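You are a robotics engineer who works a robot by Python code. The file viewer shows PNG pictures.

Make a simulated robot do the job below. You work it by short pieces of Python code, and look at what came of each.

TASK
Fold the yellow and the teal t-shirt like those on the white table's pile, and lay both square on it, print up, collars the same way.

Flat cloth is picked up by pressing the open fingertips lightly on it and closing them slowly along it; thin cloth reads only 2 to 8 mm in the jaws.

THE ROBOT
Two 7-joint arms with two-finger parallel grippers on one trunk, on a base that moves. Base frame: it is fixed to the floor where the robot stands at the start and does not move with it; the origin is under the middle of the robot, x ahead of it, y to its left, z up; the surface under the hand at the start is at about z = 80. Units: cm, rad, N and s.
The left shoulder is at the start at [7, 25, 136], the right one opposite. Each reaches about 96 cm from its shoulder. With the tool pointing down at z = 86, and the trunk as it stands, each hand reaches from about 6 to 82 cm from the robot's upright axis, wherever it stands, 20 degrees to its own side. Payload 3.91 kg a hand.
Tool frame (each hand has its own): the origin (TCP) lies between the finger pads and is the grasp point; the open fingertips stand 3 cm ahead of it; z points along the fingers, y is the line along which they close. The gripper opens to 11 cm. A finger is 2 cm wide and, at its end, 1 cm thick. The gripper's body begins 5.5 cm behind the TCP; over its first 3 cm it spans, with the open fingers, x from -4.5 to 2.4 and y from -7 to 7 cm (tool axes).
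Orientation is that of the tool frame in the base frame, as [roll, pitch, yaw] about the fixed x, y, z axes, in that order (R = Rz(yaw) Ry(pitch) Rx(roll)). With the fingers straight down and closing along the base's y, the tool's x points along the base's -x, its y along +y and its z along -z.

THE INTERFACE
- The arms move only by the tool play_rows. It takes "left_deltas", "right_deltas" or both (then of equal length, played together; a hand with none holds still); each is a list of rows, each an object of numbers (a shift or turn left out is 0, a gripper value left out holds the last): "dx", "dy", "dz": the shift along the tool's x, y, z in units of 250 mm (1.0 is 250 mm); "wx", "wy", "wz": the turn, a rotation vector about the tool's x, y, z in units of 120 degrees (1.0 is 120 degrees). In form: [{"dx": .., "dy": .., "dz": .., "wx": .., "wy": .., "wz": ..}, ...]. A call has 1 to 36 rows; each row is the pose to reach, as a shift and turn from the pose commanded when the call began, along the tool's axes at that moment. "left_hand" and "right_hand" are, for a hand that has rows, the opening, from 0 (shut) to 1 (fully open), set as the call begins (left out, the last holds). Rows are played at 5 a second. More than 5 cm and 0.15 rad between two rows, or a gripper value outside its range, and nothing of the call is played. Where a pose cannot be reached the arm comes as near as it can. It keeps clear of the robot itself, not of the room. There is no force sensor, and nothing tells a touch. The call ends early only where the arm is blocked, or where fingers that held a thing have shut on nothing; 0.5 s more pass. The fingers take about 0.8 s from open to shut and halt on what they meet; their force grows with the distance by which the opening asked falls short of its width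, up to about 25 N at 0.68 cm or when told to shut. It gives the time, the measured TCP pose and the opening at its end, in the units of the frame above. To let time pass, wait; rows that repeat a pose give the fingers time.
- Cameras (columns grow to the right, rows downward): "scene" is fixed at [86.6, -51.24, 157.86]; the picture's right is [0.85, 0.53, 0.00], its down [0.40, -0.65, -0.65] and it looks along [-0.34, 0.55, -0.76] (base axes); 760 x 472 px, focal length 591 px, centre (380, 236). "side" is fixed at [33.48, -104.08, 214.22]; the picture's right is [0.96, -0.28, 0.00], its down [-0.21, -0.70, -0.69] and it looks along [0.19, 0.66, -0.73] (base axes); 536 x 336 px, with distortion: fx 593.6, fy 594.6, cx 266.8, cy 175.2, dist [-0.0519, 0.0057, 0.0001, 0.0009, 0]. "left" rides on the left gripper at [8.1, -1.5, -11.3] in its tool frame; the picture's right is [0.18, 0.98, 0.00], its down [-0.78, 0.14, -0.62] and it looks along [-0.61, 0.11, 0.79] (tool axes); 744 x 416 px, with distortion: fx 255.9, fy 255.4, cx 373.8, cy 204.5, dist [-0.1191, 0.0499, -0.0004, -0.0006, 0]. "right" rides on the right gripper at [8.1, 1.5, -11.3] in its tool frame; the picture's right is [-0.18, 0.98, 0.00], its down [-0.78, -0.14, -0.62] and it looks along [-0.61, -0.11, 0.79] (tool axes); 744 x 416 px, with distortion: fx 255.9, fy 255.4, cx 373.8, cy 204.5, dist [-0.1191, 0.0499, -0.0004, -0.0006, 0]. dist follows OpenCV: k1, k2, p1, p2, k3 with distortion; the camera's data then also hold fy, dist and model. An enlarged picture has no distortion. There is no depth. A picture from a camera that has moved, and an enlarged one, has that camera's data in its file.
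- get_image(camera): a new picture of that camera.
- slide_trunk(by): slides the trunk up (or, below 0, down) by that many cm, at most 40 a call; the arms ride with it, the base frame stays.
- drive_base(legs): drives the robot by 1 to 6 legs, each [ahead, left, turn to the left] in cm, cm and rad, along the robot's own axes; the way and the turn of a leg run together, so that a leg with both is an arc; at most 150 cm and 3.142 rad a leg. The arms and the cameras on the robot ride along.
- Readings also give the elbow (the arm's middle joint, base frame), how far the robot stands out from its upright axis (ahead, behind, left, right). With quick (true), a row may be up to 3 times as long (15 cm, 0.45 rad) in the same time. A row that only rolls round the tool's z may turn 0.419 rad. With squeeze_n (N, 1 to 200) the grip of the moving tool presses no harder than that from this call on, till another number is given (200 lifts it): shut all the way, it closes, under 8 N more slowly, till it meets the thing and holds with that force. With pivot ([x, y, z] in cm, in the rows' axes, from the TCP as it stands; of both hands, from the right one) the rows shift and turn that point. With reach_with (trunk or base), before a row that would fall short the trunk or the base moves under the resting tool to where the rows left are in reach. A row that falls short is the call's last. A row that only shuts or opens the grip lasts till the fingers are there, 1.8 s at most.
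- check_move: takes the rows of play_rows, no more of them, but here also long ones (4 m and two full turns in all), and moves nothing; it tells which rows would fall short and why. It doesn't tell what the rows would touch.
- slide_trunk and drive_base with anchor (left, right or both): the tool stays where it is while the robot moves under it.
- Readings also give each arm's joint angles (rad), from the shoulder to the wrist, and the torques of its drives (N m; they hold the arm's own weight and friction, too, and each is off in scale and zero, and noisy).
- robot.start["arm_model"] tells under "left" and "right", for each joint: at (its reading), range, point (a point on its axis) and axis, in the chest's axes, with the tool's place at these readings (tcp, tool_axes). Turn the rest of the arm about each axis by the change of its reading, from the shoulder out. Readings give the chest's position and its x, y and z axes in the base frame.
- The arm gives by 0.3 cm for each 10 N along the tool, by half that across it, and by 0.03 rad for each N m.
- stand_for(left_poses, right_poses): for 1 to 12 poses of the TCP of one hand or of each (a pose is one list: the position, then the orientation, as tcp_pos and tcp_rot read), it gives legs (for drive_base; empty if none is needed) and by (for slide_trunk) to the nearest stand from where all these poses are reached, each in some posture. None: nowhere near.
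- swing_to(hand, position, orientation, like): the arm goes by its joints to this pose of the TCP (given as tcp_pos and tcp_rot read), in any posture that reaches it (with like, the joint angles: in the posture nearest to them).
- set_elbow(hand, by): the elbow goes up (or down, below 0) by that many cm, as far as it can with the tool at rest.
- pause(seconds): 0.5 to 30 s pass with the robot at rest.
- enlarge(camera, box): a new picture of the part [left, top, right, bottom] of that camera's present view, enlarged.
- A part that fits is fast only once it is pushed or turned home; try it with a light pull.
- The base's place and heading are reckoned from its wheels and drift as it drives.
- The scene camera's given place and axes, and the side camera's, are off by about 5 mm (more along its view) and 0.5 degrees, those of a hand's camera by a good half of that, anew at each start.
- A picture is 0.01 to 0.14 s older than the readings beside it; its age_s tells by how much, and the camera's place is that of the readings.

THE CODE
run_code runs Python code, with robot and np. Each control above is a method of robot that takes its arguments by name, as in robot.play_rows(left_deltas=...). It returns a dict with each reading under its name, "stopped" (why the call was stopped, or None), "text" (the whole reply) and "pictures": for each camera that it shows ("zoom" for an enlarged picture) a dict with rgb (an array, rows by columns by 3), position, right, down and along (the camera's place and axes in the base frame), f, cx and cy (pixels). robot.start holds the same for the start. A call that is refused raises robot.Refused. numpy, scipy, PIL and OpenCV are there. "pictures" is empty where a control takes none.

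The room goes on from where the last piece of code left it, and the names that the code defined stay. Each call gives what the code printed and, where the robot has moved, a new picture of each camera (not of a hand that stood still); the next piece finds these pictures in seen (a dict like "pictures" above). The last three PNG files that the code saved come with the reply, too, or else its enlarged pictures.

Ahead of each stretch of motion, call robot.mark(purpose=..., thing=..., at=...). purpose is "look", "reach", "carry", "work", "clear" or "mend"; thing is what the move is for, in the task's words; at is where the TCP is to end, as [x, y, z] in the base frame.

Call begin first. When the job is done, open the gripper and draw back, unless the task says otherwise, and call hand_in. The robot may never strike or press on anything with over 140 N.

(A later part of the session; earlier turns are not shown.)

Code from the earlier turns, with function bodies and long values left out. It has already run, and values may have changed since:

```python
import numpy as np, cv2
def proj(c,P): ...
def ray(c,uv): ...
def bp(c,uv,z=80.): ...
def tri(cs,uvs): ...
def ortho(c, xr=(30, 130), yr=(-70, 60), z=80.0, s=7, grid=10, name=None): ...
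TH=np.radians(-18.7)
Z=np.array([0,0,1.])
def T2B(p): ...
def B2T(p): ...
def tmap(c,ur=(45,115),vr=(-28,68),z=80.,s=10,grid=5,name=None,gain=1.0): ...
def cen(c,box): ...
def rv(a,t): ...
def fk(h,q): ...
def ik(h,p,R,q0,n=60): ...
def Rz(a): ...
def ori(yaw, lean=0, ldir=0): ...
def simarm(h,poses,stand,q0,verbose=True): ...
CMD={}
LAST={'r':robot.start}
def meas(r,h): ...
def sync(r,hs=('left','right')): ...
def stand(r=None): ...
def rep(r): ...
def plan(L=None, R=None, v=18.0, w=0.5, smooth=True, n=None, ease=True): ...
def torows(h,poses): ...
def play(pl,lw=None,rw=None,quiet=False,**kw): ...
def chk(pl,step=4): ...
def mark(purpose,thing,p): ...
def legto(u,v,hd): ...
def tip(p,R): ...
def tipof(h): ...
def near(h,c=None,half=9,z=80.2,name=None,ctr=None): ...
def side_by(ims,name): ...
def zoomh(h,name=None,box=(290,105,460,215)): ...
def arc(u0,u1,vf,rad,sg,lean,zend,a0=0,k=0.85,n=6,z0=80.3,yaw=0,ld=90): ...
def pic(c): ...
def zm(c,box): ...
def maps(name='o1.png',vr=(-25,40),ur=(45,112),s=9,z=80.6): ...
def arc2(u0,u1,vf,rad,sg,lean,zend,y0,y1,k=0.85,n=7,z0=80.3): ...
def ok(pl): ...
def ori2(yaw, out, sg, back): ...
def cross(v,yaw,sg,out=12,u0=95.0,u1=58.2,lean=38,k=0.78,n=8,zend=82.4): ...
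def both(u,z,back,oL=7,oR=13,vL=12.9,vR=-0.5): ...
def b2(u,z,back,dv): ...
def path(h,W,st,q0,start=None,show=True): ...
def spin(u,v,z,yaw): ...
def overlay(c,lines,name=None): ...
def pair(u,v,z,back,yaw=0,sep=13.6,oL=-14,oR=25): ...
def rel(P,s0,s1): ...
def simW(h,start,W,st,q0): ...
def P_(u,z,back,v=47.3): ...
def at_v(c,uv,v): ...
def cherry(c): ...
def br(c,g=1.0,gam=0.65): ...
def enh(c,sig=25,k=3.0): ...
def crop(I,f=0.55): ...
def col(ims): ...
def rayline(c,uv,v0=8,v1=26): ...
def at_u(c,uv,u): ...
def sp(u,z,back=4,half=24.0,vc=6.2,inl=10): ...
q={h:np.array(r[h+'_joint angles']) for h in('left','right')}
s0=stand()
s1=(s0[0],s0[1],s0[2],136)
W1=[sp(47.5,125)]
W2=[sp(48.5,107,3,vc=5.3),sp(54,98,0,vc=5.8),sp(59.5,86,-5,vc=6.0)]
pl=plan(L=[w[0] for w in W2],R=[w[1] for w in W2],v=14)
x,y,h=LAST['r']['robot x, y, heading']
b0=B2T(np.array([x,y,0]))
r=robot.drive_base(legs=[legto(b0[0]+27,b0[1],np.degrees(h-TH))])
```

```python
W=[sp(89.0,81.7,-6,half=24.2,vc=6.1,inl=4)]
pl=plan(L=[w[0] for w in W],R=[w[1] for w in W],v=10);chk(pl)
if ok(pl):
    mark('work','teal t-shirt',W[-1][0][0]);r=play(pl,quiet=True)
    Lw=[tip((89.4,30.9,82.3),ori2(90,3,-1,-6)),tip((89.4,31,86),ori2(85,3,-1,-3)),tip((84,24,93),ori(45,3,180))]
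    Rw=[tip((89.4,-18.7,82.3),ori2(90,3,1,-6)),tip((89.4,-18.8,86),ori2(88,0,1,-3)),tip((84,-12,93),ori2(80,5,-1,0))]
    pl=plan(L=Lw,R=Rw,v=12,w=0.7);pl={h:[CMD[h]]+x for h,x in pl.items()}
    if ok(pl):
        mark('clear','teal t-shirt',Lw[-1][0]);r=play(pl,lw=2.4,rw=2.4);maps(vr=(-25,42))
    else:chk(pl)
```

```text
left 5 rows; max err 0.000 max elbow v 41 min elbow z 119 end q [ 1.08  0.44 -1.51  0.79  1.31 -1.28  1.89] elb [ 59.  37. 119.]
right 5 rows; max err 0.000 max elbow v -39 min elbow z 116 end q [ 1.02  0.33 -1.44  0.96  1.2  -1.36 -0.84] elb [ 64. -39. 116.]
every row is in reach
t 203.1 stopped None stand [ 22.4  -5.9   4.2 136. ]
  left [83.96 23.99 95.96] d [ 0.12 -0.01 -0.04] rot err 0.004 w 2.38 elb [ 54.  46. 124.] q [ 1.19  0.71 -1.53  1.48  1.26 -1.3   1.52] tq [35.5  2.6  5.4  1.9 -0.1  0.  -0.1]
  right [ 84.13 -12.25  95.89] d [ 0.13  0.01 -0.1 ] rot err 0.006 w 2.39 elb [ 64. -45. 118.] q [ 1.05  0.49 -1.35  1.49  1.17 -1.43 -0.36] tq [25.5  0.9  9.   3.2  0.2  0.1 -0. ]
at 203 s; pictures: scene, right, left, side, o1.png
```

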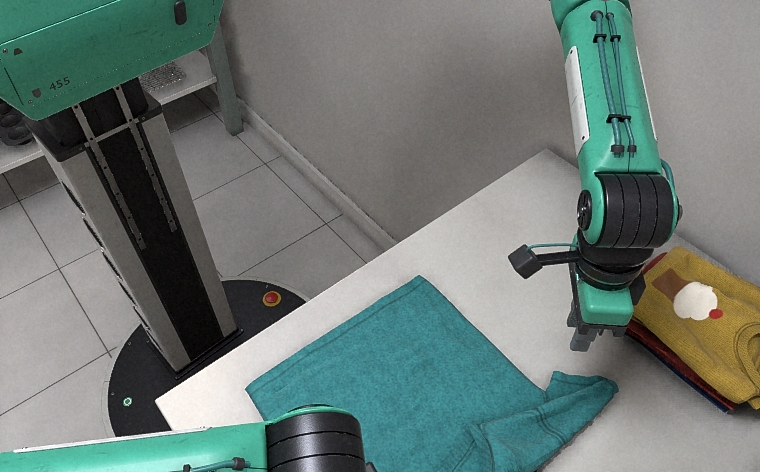

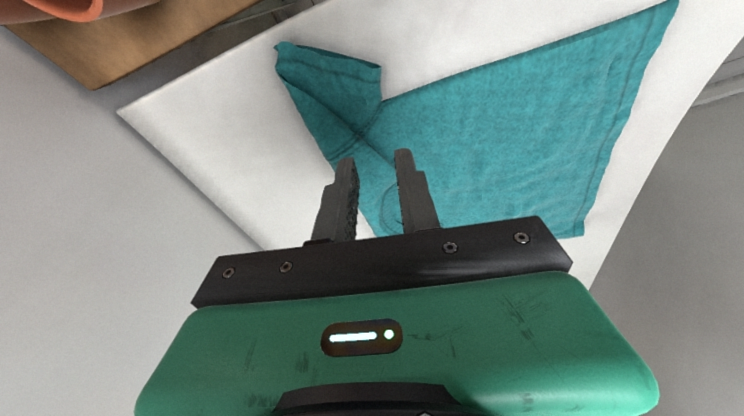

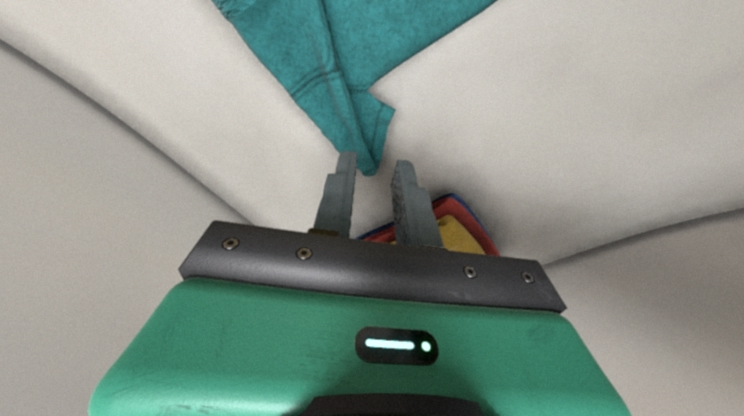

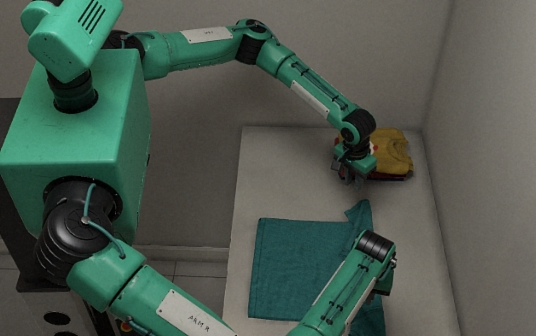

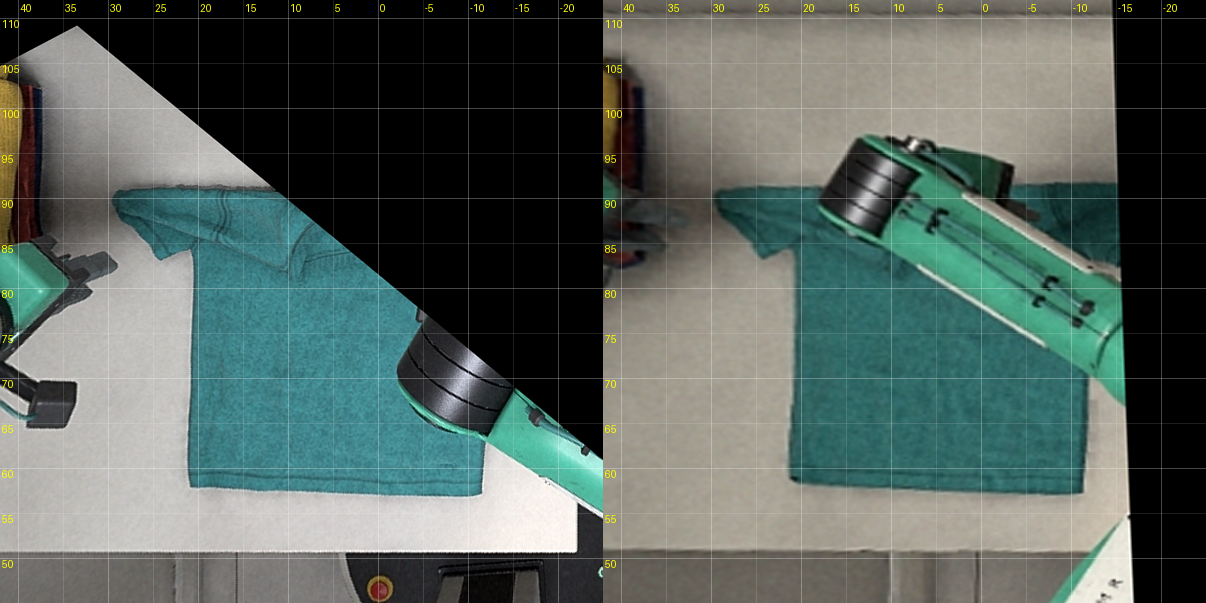

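```python
mark('reach','teal t-shirt',(83,14.5,88))
r=robot.drive_base(legs=[legto(27,0,3)]);sync(r);rep(r)
Lw=[tip((82.5,14.5,85),ori2(75,4,1,0))];Rw=[tip((82.5,-5.5,85),ori2(103,8,-1,0))]
pl=plan(L=Lw,R=Rw,v=16,w=0.6);chk(pl)
if ok(pl):
    r=play(pl,lw=3.6,rw=3.6)
    side_by([tmap(pic('left'),ur=(72,96),vr=(-14,26),z=80.7,s=17,grid=2,gain=1.4),tmap(pic('right'),ur=(72,96),vr=(-20,20),z=80.7,s=17,grid=2,gain=1.4)],'o1.png')
    side_by([br(zm('left',(260,0,500,200)),1.3),br(zm('right',(250,60,490,240)),1.3)],'o2.png')
```

```text
t 204.8 stopped None stand [ 27.8  -0.    3.1 135.9]
  left [89.94 28.6  96.  ] d [0. 0. 0.] rot err 0.000 w 2.38 elb [ 61.  51. 124.] q [ 1.19  0.71 -1.53  1.48  1.26 -1.3   1.52] tq [35.6  2.4  5.3  2.9 -0.3  0.  -0. ]
  right [89.33 -7.61 96.  ] d [0. 0. 0.] rot err 0.000 w 2.39 elb [ 68. -40. 118.] q [ 1.05  0.49 -1.35  1.5   1.17 -1.43 -0.36] tq [24.8  1.7  8.8  3.5  0.   0.1 -0. ]
left 8 rows; max err 0.000 max elbow v 51 min elbow z 117 end q [ 1.01  0.52 -1.53  1.54  1.12 -1.26  2.31] elb [ 62.  45. 117.]
right 8 rows; max err 0.000 max elbow v -40 min elbow z 115 end q [ 0.94  0.51 -1.46  1.56  1.08 -1.25 -0.68] elb [ 66. -41. 115.]
every row is in reach
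t 207.4 stopped None stand [ 2.780e+01 -1.000e-01  3.100e+00  1.359e+02]
  left [82.62 14.66 87.96] d [ 0.12 -0.05 -0.03] rot err 0.005 w 3.57 elb [ 62.  45. 117.] q [ 1.    0.53 -1.52  1.55  1.12 -1.27  2.32] tq [33.7  0.5  5.5  3.6  0.   0.1 -0.1]
  right [82.56 -5.94 87.92] d [ 0.06 -0.03 -0.05] rot err 0.003 w 3.59 elb [ 66. -41. 115.] q [ 0.94  0.51 -1.45  1.58  1.07 -1.25 -0.67] tq [22.7  1.9  8.4  4.2  0.1  0.1  0. ]
at 207 s; pictures: scene, right, left, side, o1.png, o2.png
```

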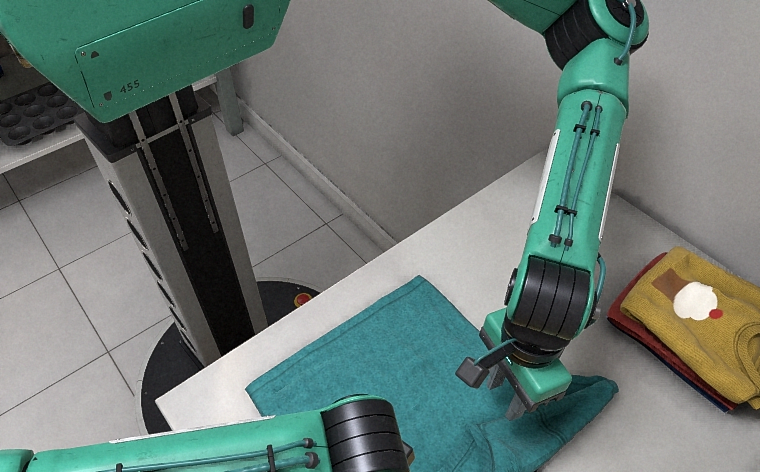

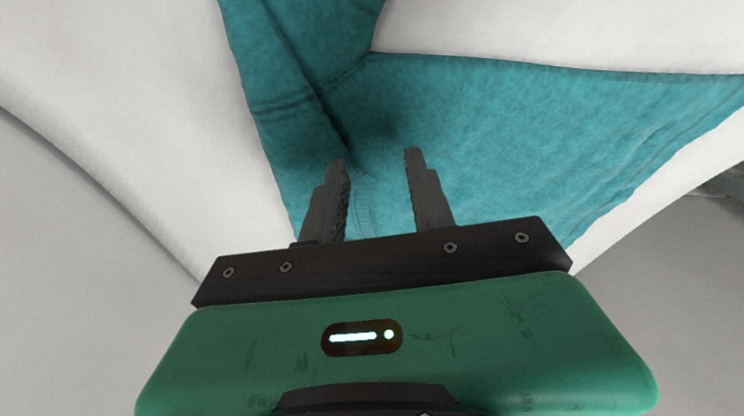

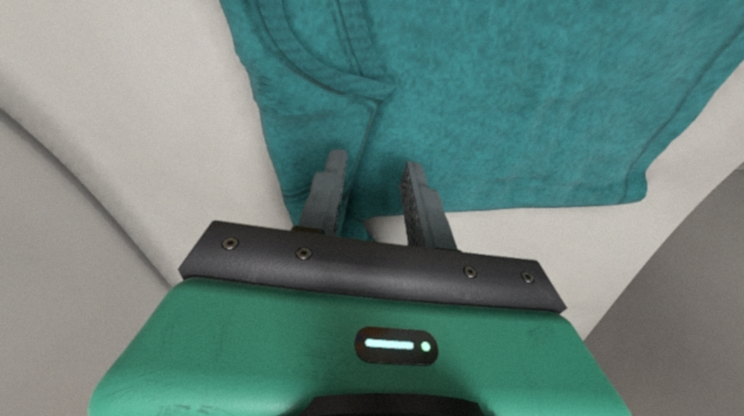

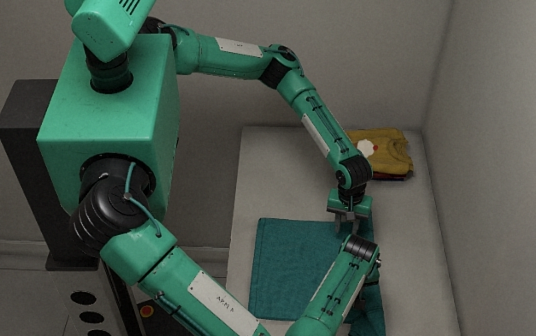

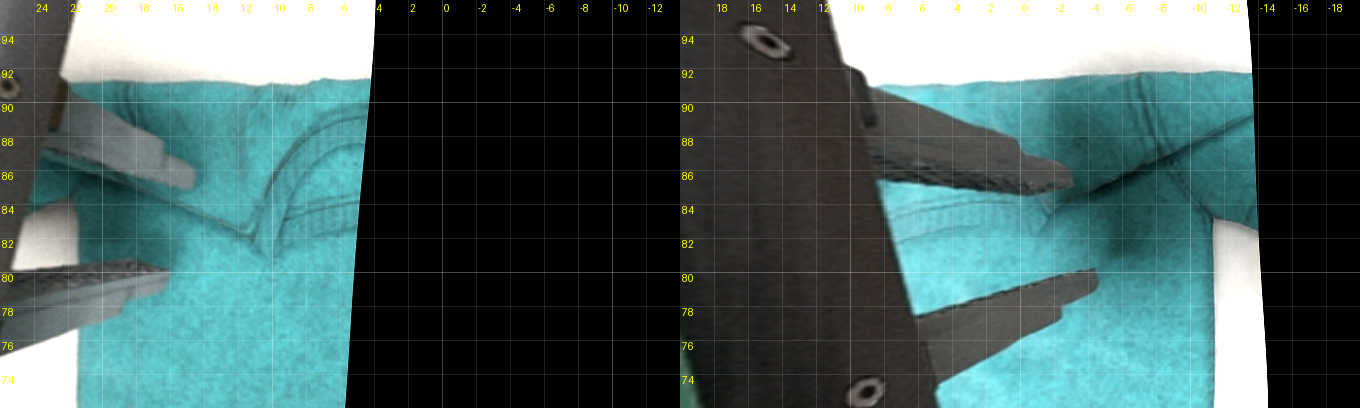

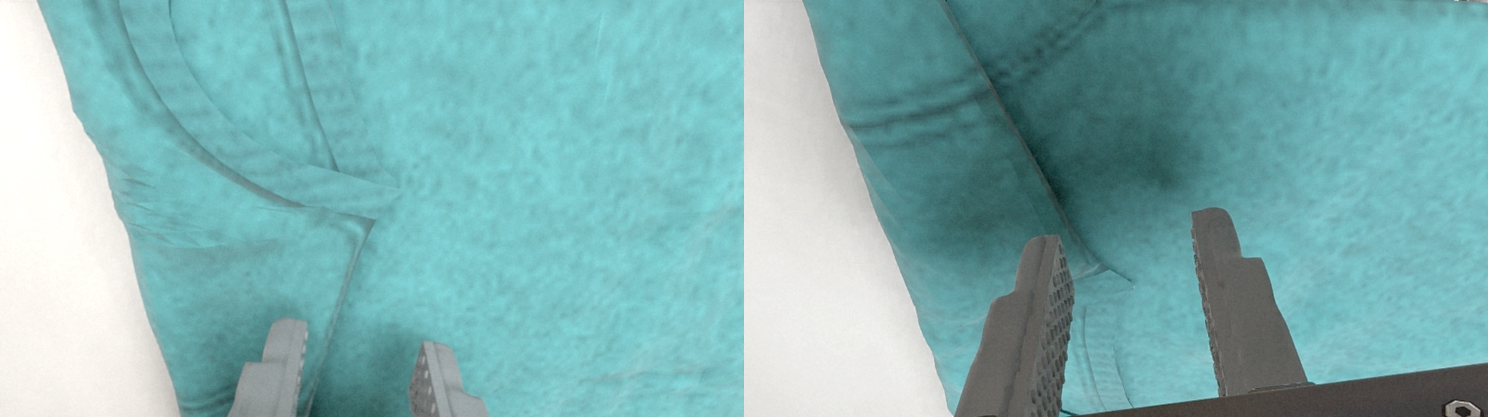

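```python
oyL=ori2(68,4,1,0);oyR=ori2(110,4,-1,0)
nL=np.array([np.cos(np.radians(-22)),np.sin(np.radians(-22)),0]);nR=np.array([np.cos(np.radians(20)),np.sin(np.radians(20)),0])
gL=np.array([83.3,14.2,80.3])+1.1*nL;gR=np.array([84.6,-4.6,80.55])+1.1*nR
pl=plan(L=[tip(gL,oyL)],R=[tip(gR,oyR)],n=6)
if ok(pl):
    mark('reach','teal t-shirt',gL+3*Z);r=play(pl,lw=3.5,rw=3.5)
    side_by([br(zm('left',(290,95,470,215)),1.3),br(zm('right',(290,95,470,215)),1.3)],'o2.png')
else:chk(pl)
```

```text
t 209.6 stopped None stand [ 2.78e+01 -1.00e-01  3.10e+00  1.36e+02]
  left [84.39 13.99 83.27] d [ 0.07 -0.   -0.02] rot err 0.002 w 3.27 elb [ 62.  43. 115.] q [ 0.98  0.45 -1.56  1.38  1.12 -1.18  2.13] tq [31.9  0.6  4.6  3.7 -0.1 -0.1 -0. ]
  right [85.68 -4.47 83.5 ] d [ 0.04 -0.03 -0.04] rot err 0.004 w 3.55 elb [ 67. -36. 114.] q [ 0.94  0.38 -1.49  1.35  1.06 -1.23 -0.85] tq [22.4  0.8  7.   3.7 -0.  -0.   0. ]
at 210 s; pictures: scene, right, left, side, o2.png
```

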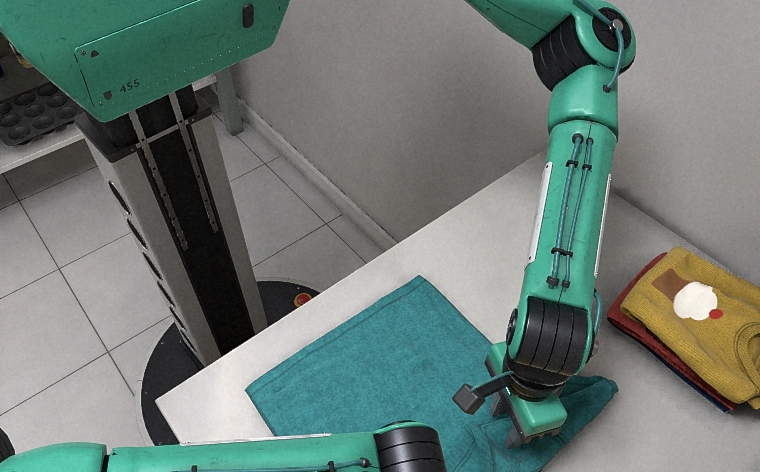

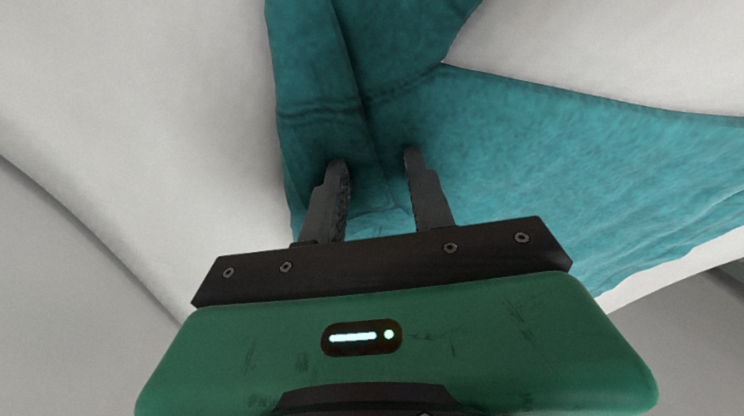

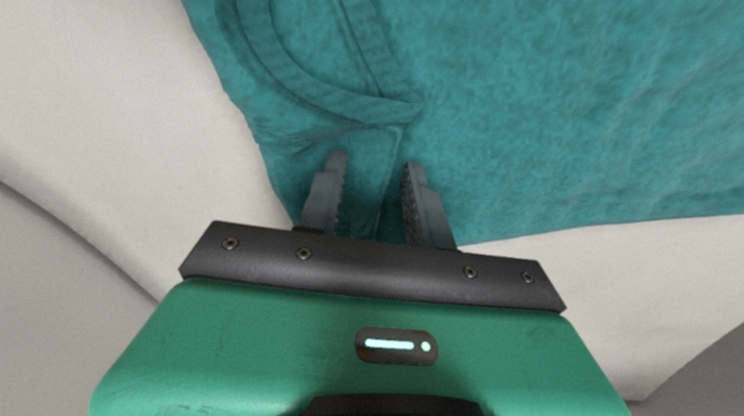

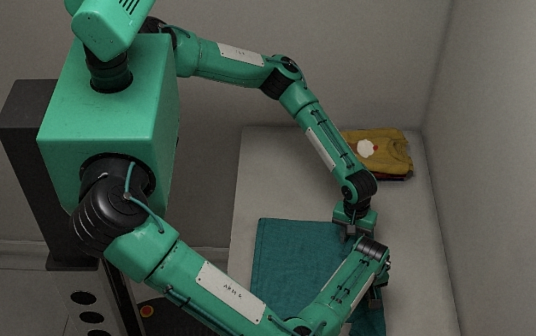

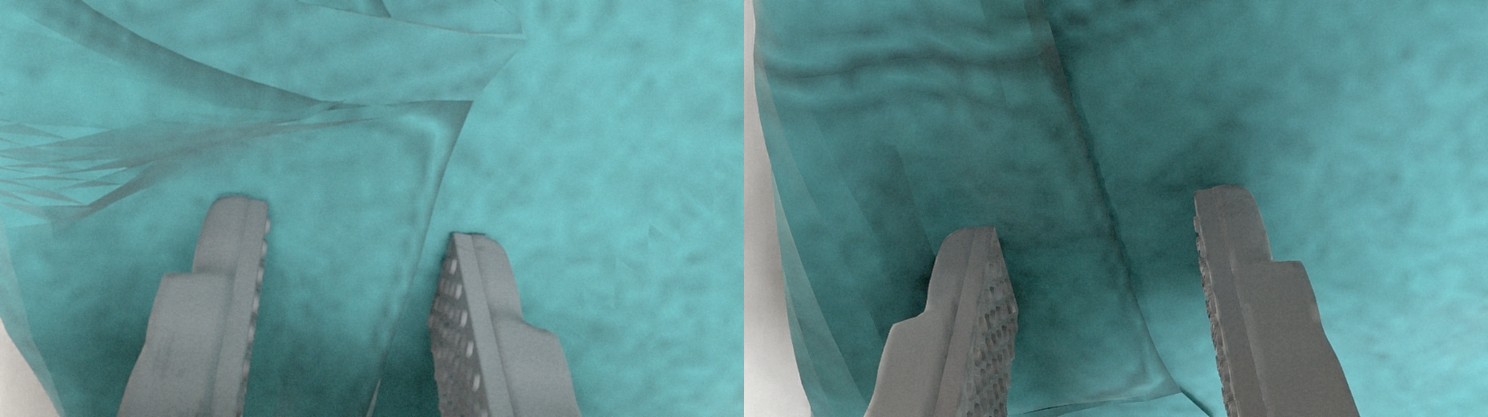

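```python
mark('work','teal t-shirt',gL+1.4*nL+3*Z)
pl=plan(L=[tip(gL+1.4*nL-0.08*Z,oyL)],R=[tip(gR+1.4*nR-0.12*Z,oyR)],n=6,ease=False);pl={h:x+[x[-1]]*3 for h,x in pl.items()}
r=play(pl,lw=0,rw=0,squeeze_n=7.8)
a=[br(zm('left',(290,95,470,215)),1.3),br(zm('right',(290,95,470,215)),1.3)];side_by(a,'o1.png')
if min(r['left_width'],r['right_width'])>0.1:
    r=play(plan(L=[tip(gL+2.2*nL+3.5*Z,oyL)],R=[tip(gR+2.0*nR+3.2*Z,oyR)],n=4),squeeze_n=20)
    side_by([br(zm('left',(260,40,500,215)),1.3),br(zm('right',(260,40,500,215)),1.3)],'o2.png')
```

```text
t 212.1 stopped None stand [ 2.78e+01 -1.00e-01  3.10e+00  1.36e+02]
  left [85.72 13.5  83.19] d [ 0.1   0.03 -0.02] rot err 0.004 w 0.25 elb [ 63.  41. 115.] q [ 0.98  0.42 -1.55  1.33  1.12 -1.18  2.1 ] tq [34.1  1.1  4.6  3.4  0.  -0.1 -0.1]
  right [87.05 -3.96 83.53] d [ 0.11 -0.    0.11] rot err 0.008 w 0.29 elb [ 67. -35. 114.] q [ 0.95  0.36 -1.48  1.3   1.07 -1.23 -0.88] tq [21.6  0.9  6.3  2.9  0.1 -0.1 -0. ]
t 213.4 stopped None stand [ 2.78e+01 -1.00e-01  3.10e+00  1.36e+02]
  left [86.4  13.18 86.73] d [ 0.04  0.   -0.06] rot err 0.002 w 0.25 elb [ 64.  42. 117.] q [ 1.02  0.44 -1.52  1.38  1.15 -1.24  2.12] tq [35.5  0.2  5.   3.6  0.  -0.   0. ]
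  right [87.6  -3.78 86.71] d [ 0.08 -0.04 -0.03] rot err 0.006 w 0.29 elb [ 68. -36. 116.] q [ 1.    0.37 -1.48  1.35  1.1  -1.27 -0.86] tq [24.2  0.5  8.1  3.8  0.   0.   0. ]
at 214 s; pictures: scene, right, left, side, o1.png, o2.png
```

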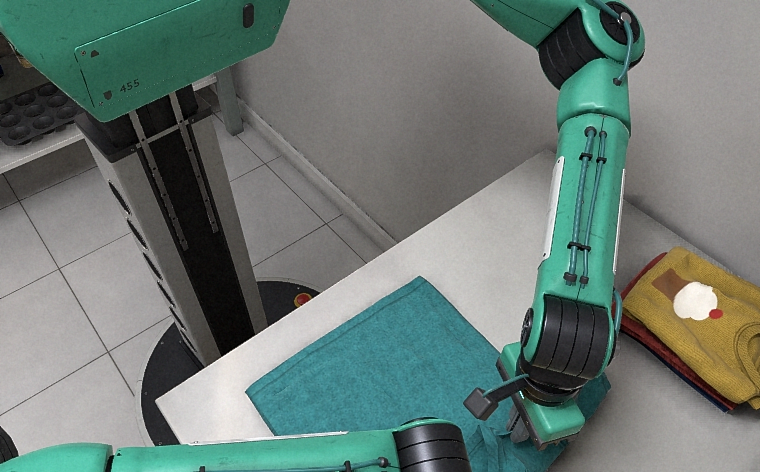

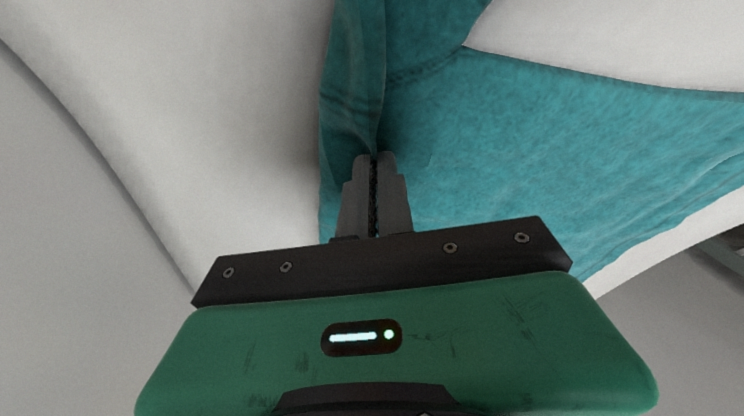

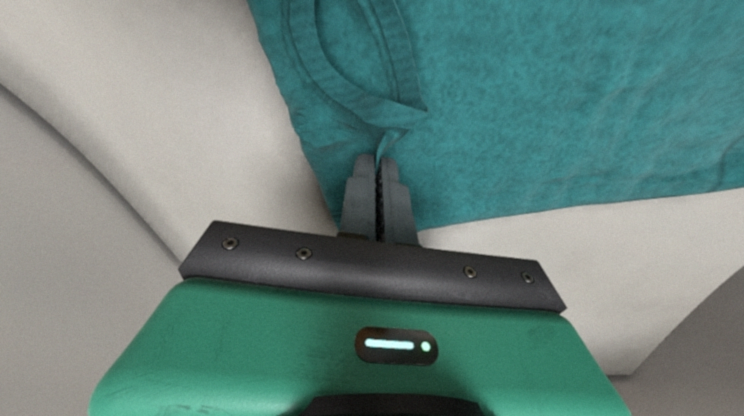

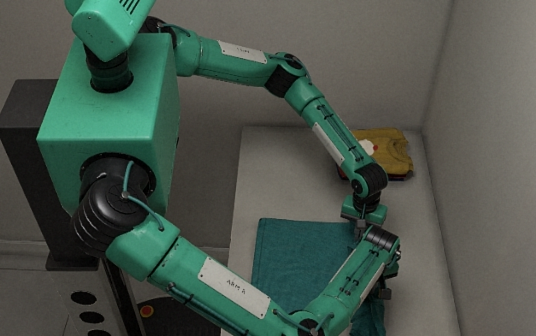

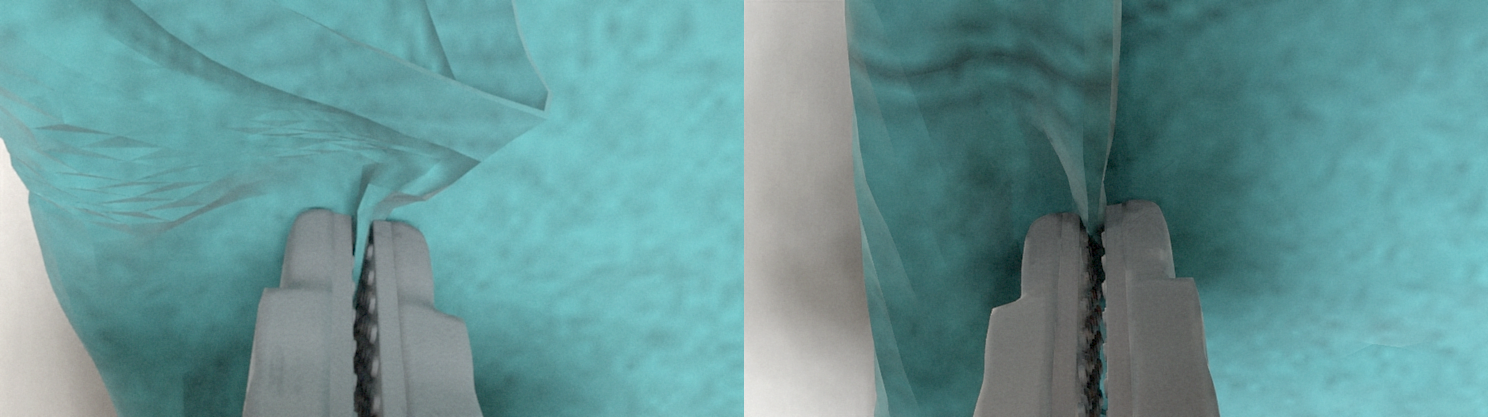

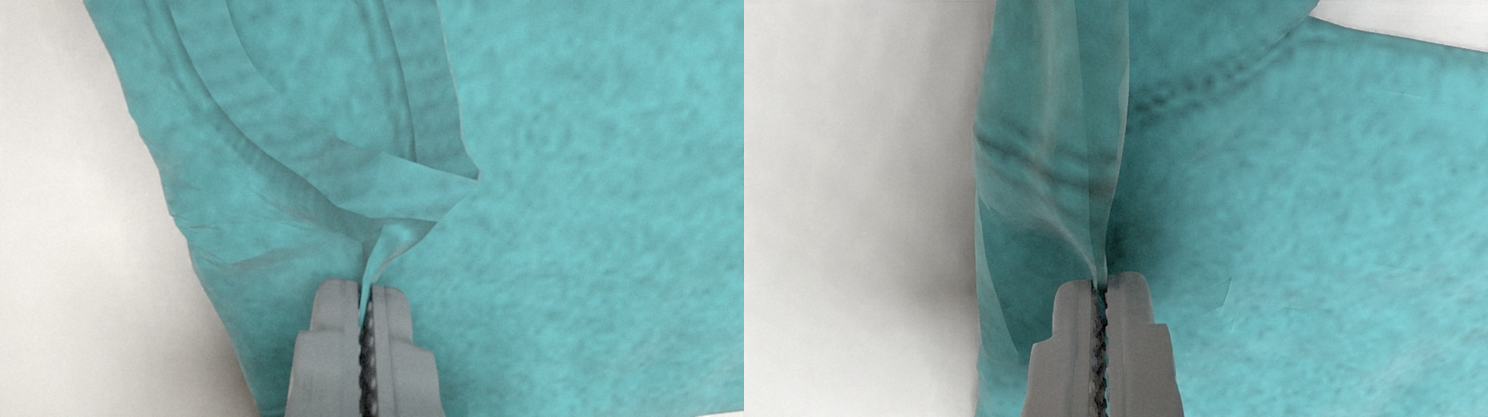

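```python
Lw=[tip((90.5,13.2,86.0),ori2(80,4,1,-3)),tip((95.3,13.2,84.6),ori2(98,4,1,-6)),tip((97.8,13.3,81.4),ori2(105,4,1,-6))]
Rw=[tip((91,-3.8,85.4),ori2(98,4,-1,-3)),tip((95,-3.9,84.3),ori2(82,4,-1,-6)),tip((97.2,-4.0,81.6),ori2(75,4,-1,-6))]
pl=plan(L=Lw,R=Rw,v=16,w=0.7);chk(pl)
if ok(pl):
    mark('work','teal t-shirt',Lw[-1][0]);r=play(pl)
    side_by([br(zm('left',(240,20,520,215)),1.3),br(zm('right',(240,20,520,215)),1.3)],'o2.png');maps(vr=(-25,42))
```

```text
left 9 rows; max err 0.000 max elbow v 42 min elbow z 117 end q [ 1.07  0.06 -1.4   0.52  1.31 -1.27  2.23] elb [ 68.  28. 117.]
right 9 rows; max err 0.000 max elbow v -25 min elbow z 116 end q [ 1.03  0.1  -1.36  0.66  1.24 -1.29 -0.71] elb [ 70. -25. 116.]
every row is in reach
t 216.3 stopped None stand [ 2.79e+01 -1.00e-01  3.10e+00  1.36e+02]
  left [98.27 13.46 84.23] d [ 0.16 -0.05 -0.15] rot err 0.005 w 0.25 elb [ 68.  28. 117.] q [ 1.07  0.08 -1.4   0.56  1.3  -1.27  2.25] tq [42.5 -1.8  3.3  2.9  0.1 -0.2 -0.1]
  right [97.6  -4.26 84.48] d [ 0.09 -0.05 -0.1 ] rot err 0.005 w 0.29 elb [ 70. -26. 116.] q [ 1.03  0.12 -1.35  0.7   1.22 -1.3  -0.68] tq [28.8 -1.1  5.4  3.2  0.2 -0.1  0. ]
at 216 s; pictures: scene, right, left, side, o2.png, o1.png
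```

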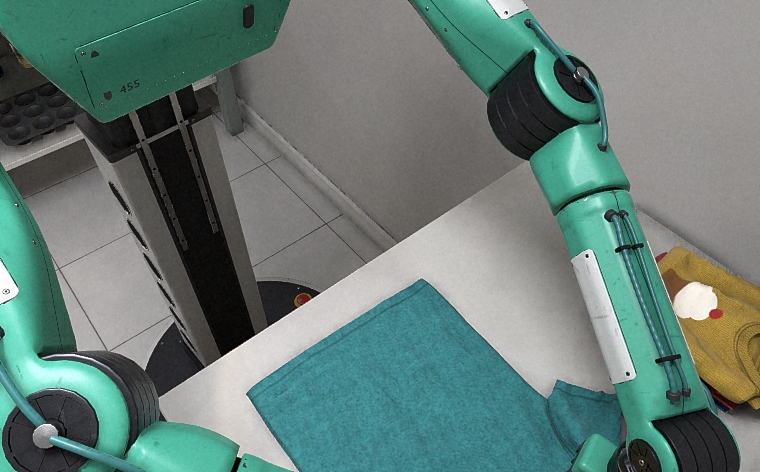

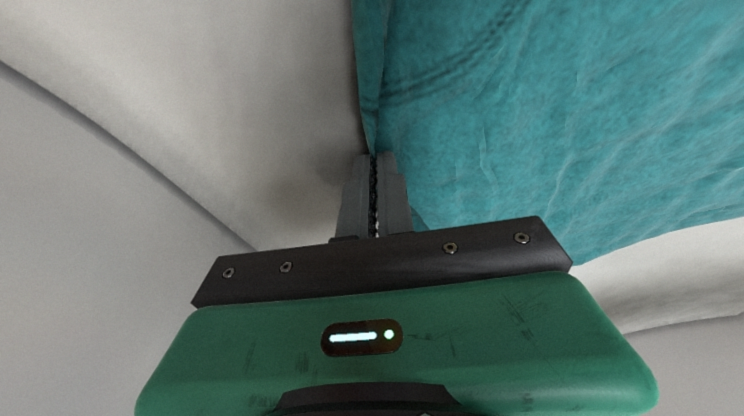

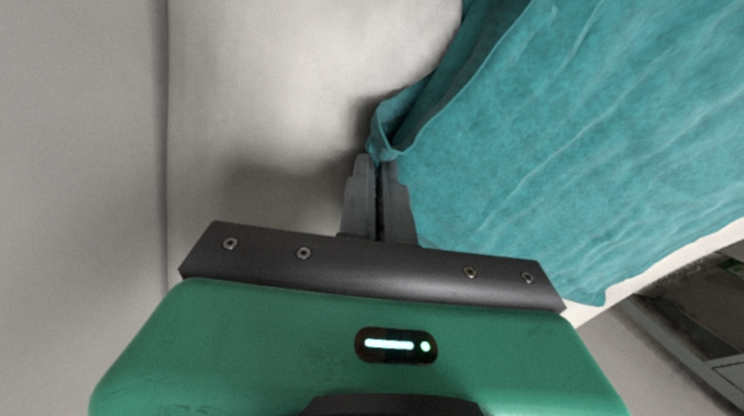

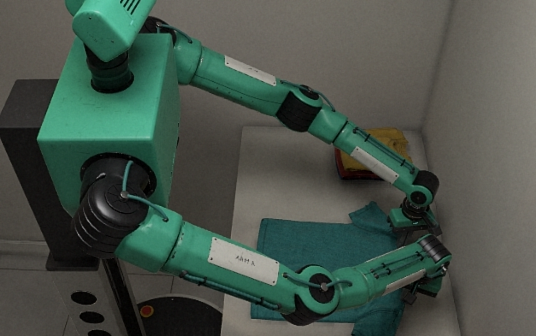

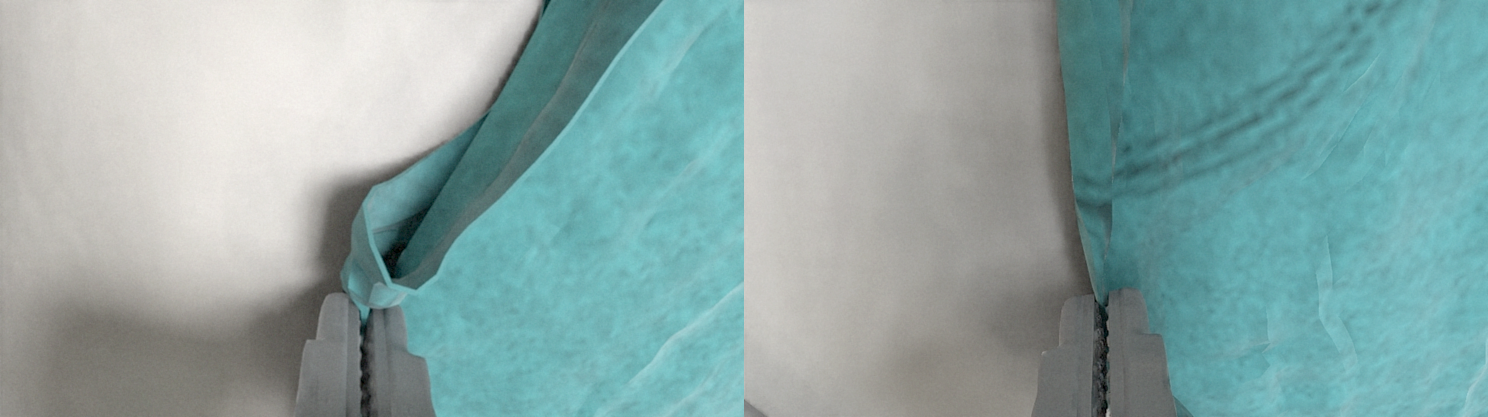

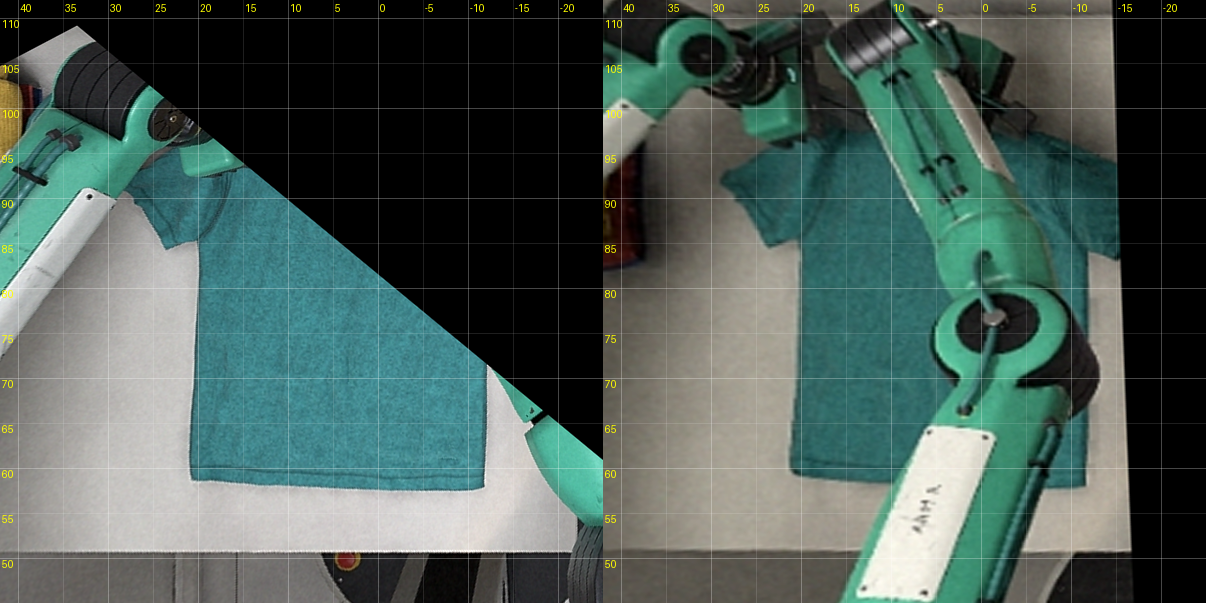

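```python
Lw=[tip((98.6,13.1,81.0),ori2(103,4,1,-4)),tip((102.2,12.6,81.0),ori2(95,4,1,8)),tip((101.5,14,85),ori2(88,4,1,10)),tip((94,22,91),ori(55,4,160))]
Rw=[tip((98.0,-3.9,81.2),ori2(77,4,-1,-4)),tip((101.8,-3.4,81.2),ori2(85,5,-1,8)),tip((101,-4,85),ori2(85,6,-1,10)),tip((88,-4,92),ori(55,4,200))]
pl=plan(L=Lw,R=Rw,v=11,w=0.7);pl={h:[CMD[h]]+x for h,x in pl.items()};chk(pl)
if ok(pl):
    mark('clear','teal t-shirt',Lw[-1][0]);r=play(pl,lw=2.0,rw=2.0)
    side_by([tmap(pic('left'),ur=(76,110),vr=(-24,36),z=80.5,s=12,grid=2,gain=1.3),tmap(pic('right'),ur=(76,110),vr=(-24,36),z=80.5,s=12,grid=2,gain=1.3)],'o2.png');maps(vr=(-25,42))
```

```text
left 14 rows; max err 0.000 max elbow v 45 min elbow z 117 end q [ 1.17  0.52 -1.53  1.29  1.25 -1.27  1.71] elb [ 65.  45. 122.]
right 14 rows; max err 0.000 max elbow v -24 min elbow z 116 end q [ 1.02  0.41 -1.36  1.51  1.03 -1.46  0.16] elb [ 69. -37. 117.]
every row is in reach
t 224.5 stopped None stand [ 2.79e+01 -1.00e-01  3.10e+00  1.36e+02]
  left [93.9  21.99 93.96] d [ 0.09 -0.09 -0.03] rot err 0.004 w 2.03 elb [ 65.  45. 123.] q [ 1.18  0.53 -1.53  1.3   1.25 -1.27  1.72] tq [38.6  0.8  5.4  2.2  0.1 -0.1 -0. ]
  right [87.85 -4.1  94.87] d [ 0.05 -0.03 -0.12] rot err 0.005 w 1.98 elb [ 69. -37. 117.] q [ 1.03  0.41 -1.37  1.52  1.03 -1.46  0.17] tq [25.2 -0.1  8.8  3.5  0.1 -0.  -0. ]
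at 224 s; pictures: scene, right, left, side, o2.png, o1.png
```

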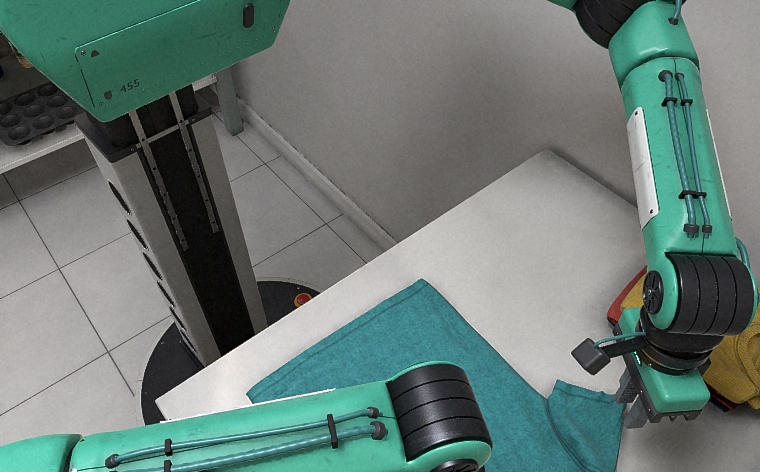

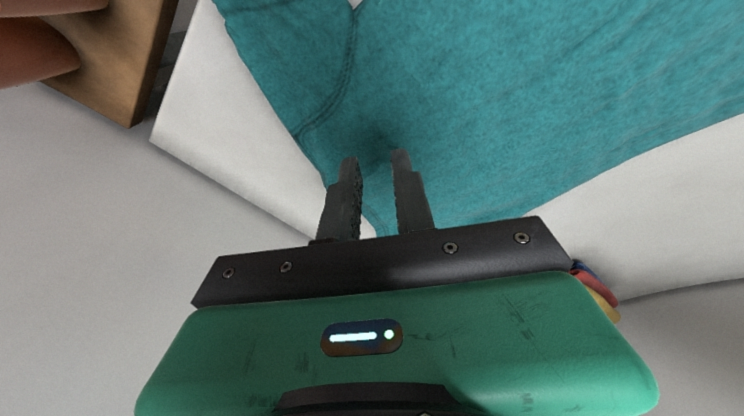

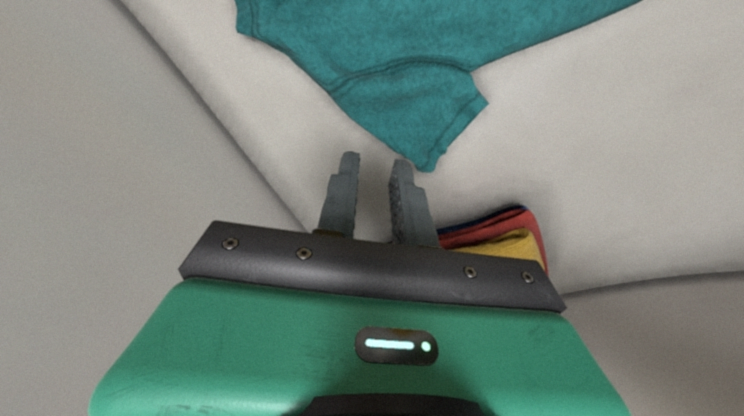

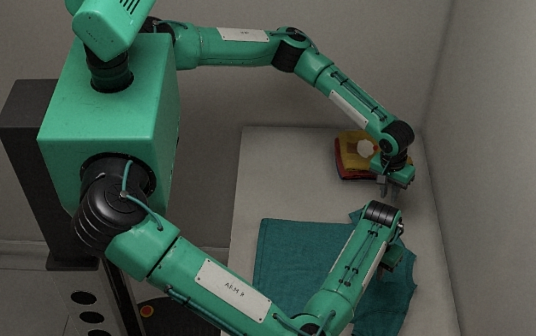

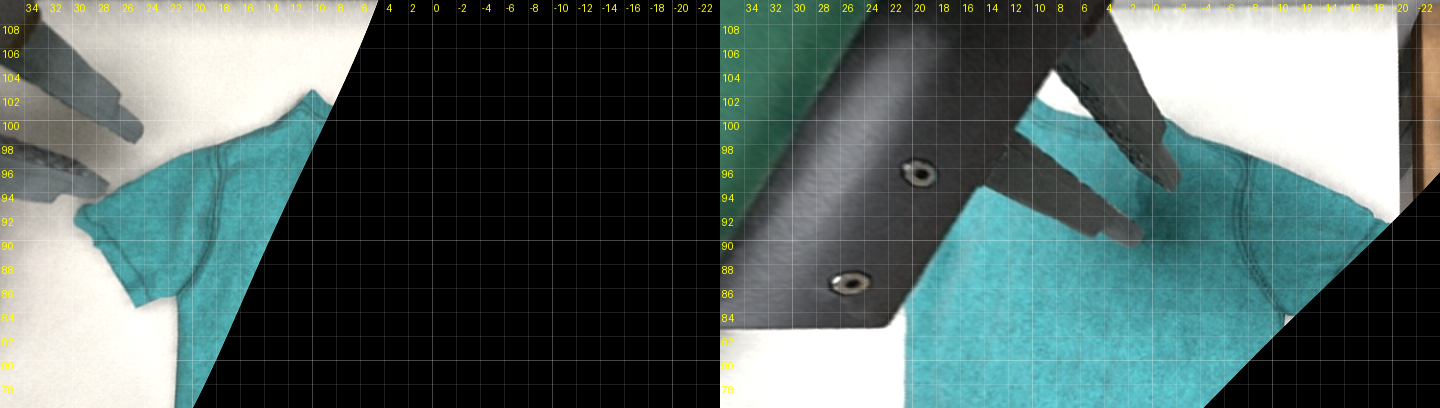

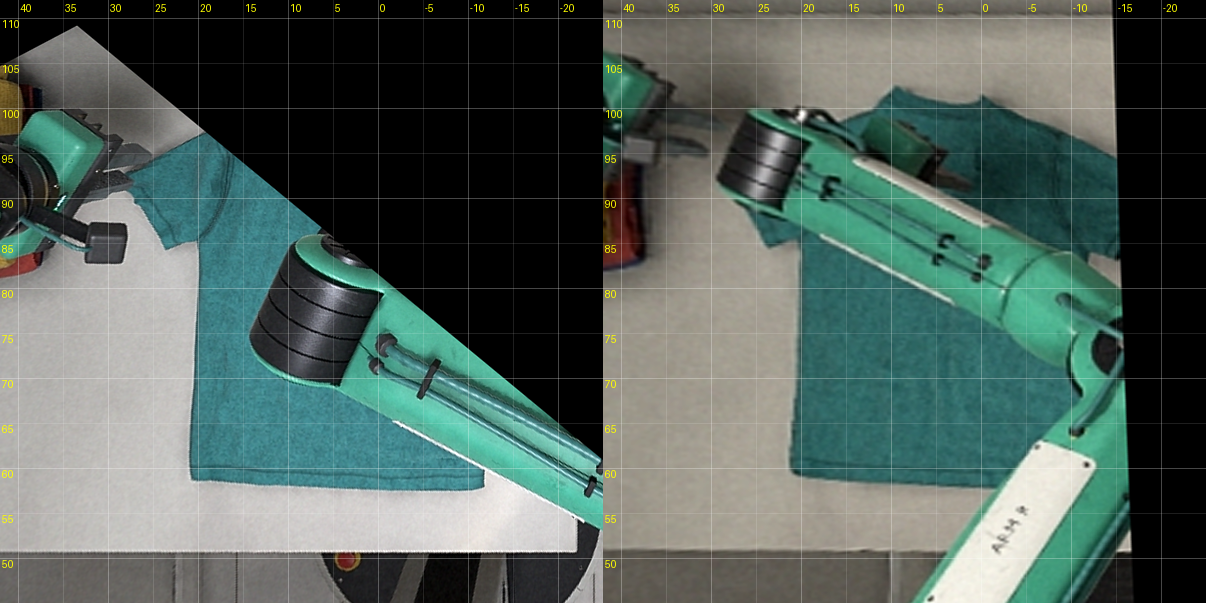

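```python
Lw=[tip((91,26,87),ori(40)),tip((90.0,27.0,82.6),ori(34))];Rw=[tip((66,13,89),ori(10)),tip((60.6,20.0,82.8),ori(0))]
pl=plan(L=Lw,R=Rw,v=22,w=0.65);chk(pl)
if ok(pl):
    mark('reach','teal t-shirt',Lw[-1][0]);r=play(pl,lw=3.6,rw=3.9)
    side_by([near('left',z=80.3),near('right',z=80.4)],'o1.png')
```

```text
left 12 rows; max err 0.000 max elbow v 47 min elbow z 120 end q [ 1.08  0.57 -1.6   1.23  1.26 -1.17  1.28] elb [ 63.  47. 120.]
right 12 rows; max err 0.000 max elbow v -17 min elbow z 104 end q [ 0.63 -0.11 -1.48  1.47  0.63 -1.63  1.56] elb [ 59. -17. 104.]
every row is in reach
t 228.0 stopped None stand [2.770e+01 1.000e-01 3.100e+00 1.359e+02]
  left [90.11 26.9  85.51] d [ 0.11 -0.1  -0.09] rot err 0.007 w 3.65 elb [ 62.  47. 120.] q [ 1.09  0.57 -1.6   1.25  1.26 -1.17  1.29] tq [36.   3.   5.1  3.  -0.2 -0.2  0.1]
  right [60.74 20.   85.77] d [ 0.14  0.   -0.03] rot err 0.006 w 3.88 elb [ 59. -17. 104.] q [ 0.64 -0.11 -1.48  1.48  0.62 -1.64  1.56] tq [ 16.  -10.    5.6   7.    0.1  -0.    0. ]
at 228 s; pictures: scene, right, left, side, o1.png
```

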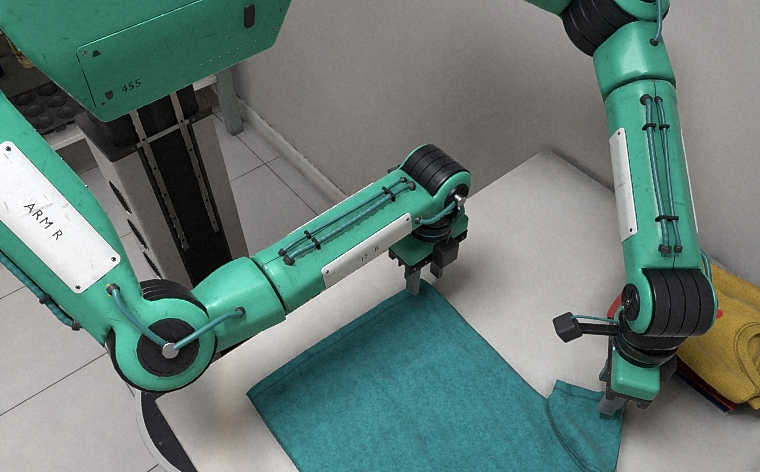

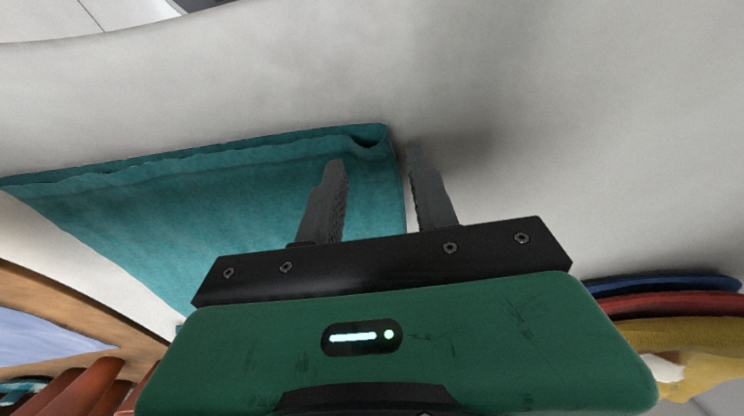

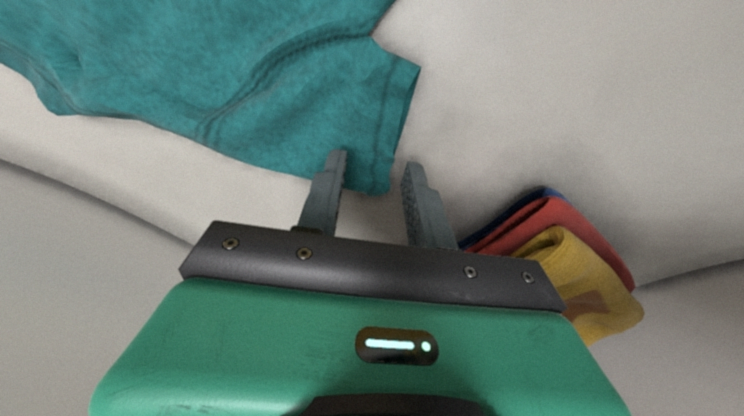

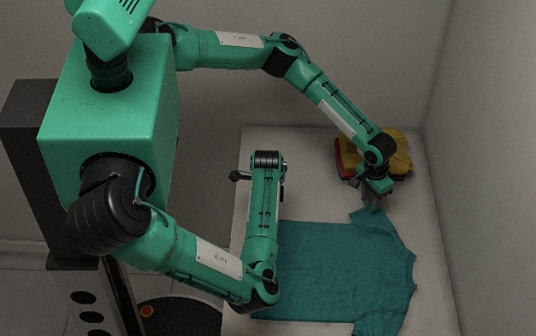

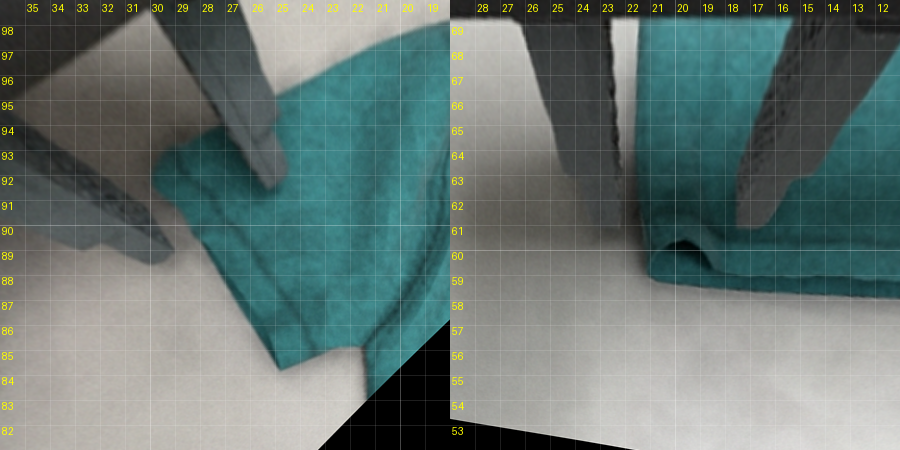

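```python
def press(gL,oL_,gR,oR_,want=0.17,n=4,**kw):
    g={'left':np.array(gL,float),'right':np.array(gR,float)};o={'left':oL_,'right':oR_}
    d0={h:meas(LAST['r'],h)[0][2]-CMD[h][0][2] for h in g}
    r=play(plan(L=[tip(g['left'],oL_)],R=[tip(g['right'],oR_)],n=n),**kw)
    for h in g:
        give=meas(r,h)[0][2]-CMD[h][0][2]-d0[h];print(h,'give %.2f'%give)
        g[h][2]+=(give-0.25) if give>0.1 else -0.25
    return g['left'],g['right'],r
nLs=np.array([0.557,-0.83,0])
mark('reach','teal t-shirt',(89.9,27.1,82.8))
gL,gR,r=press((89.85,27.15,79.75),ori(34,1.5,124),(60.4,19.7,80.05),ori(0,2,90))
side_by([br(zm('left',(290,95,470,215)),1.3),br(zm('right',(290,95,470,215)),1.3)],'o1.png')
```

```text
t 229.1 stopped None stand [ 27.6   0.    3.1 135.9]
  left [89.95 27.16 82.94] d [ 0.14 -0.05  0.19] rot err 0.003 w 3.63 elb [ 62.  46. 118.] q [ 1.04  0.56 -1.59  1.2   1.25 -1.11  1.25] tq [30.6  2.3  3.5  3.  -0.   0.1  0. ]
  right [60.53 19.82 83.32] d [0.13 0.02 0.27] rot err 0.004 w 3.88 elb [ 58. -17. 104.] q [ 0.62 -0.12 -1.5   1.41  0.6  -1.61  1.55] tq [12.4 -7.8  2.6  4.5  0.5  0.2 -0. ]
left give 0.28
right give 0.30
at 229 s; pictures: scene, right, left, side, o1.png
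```

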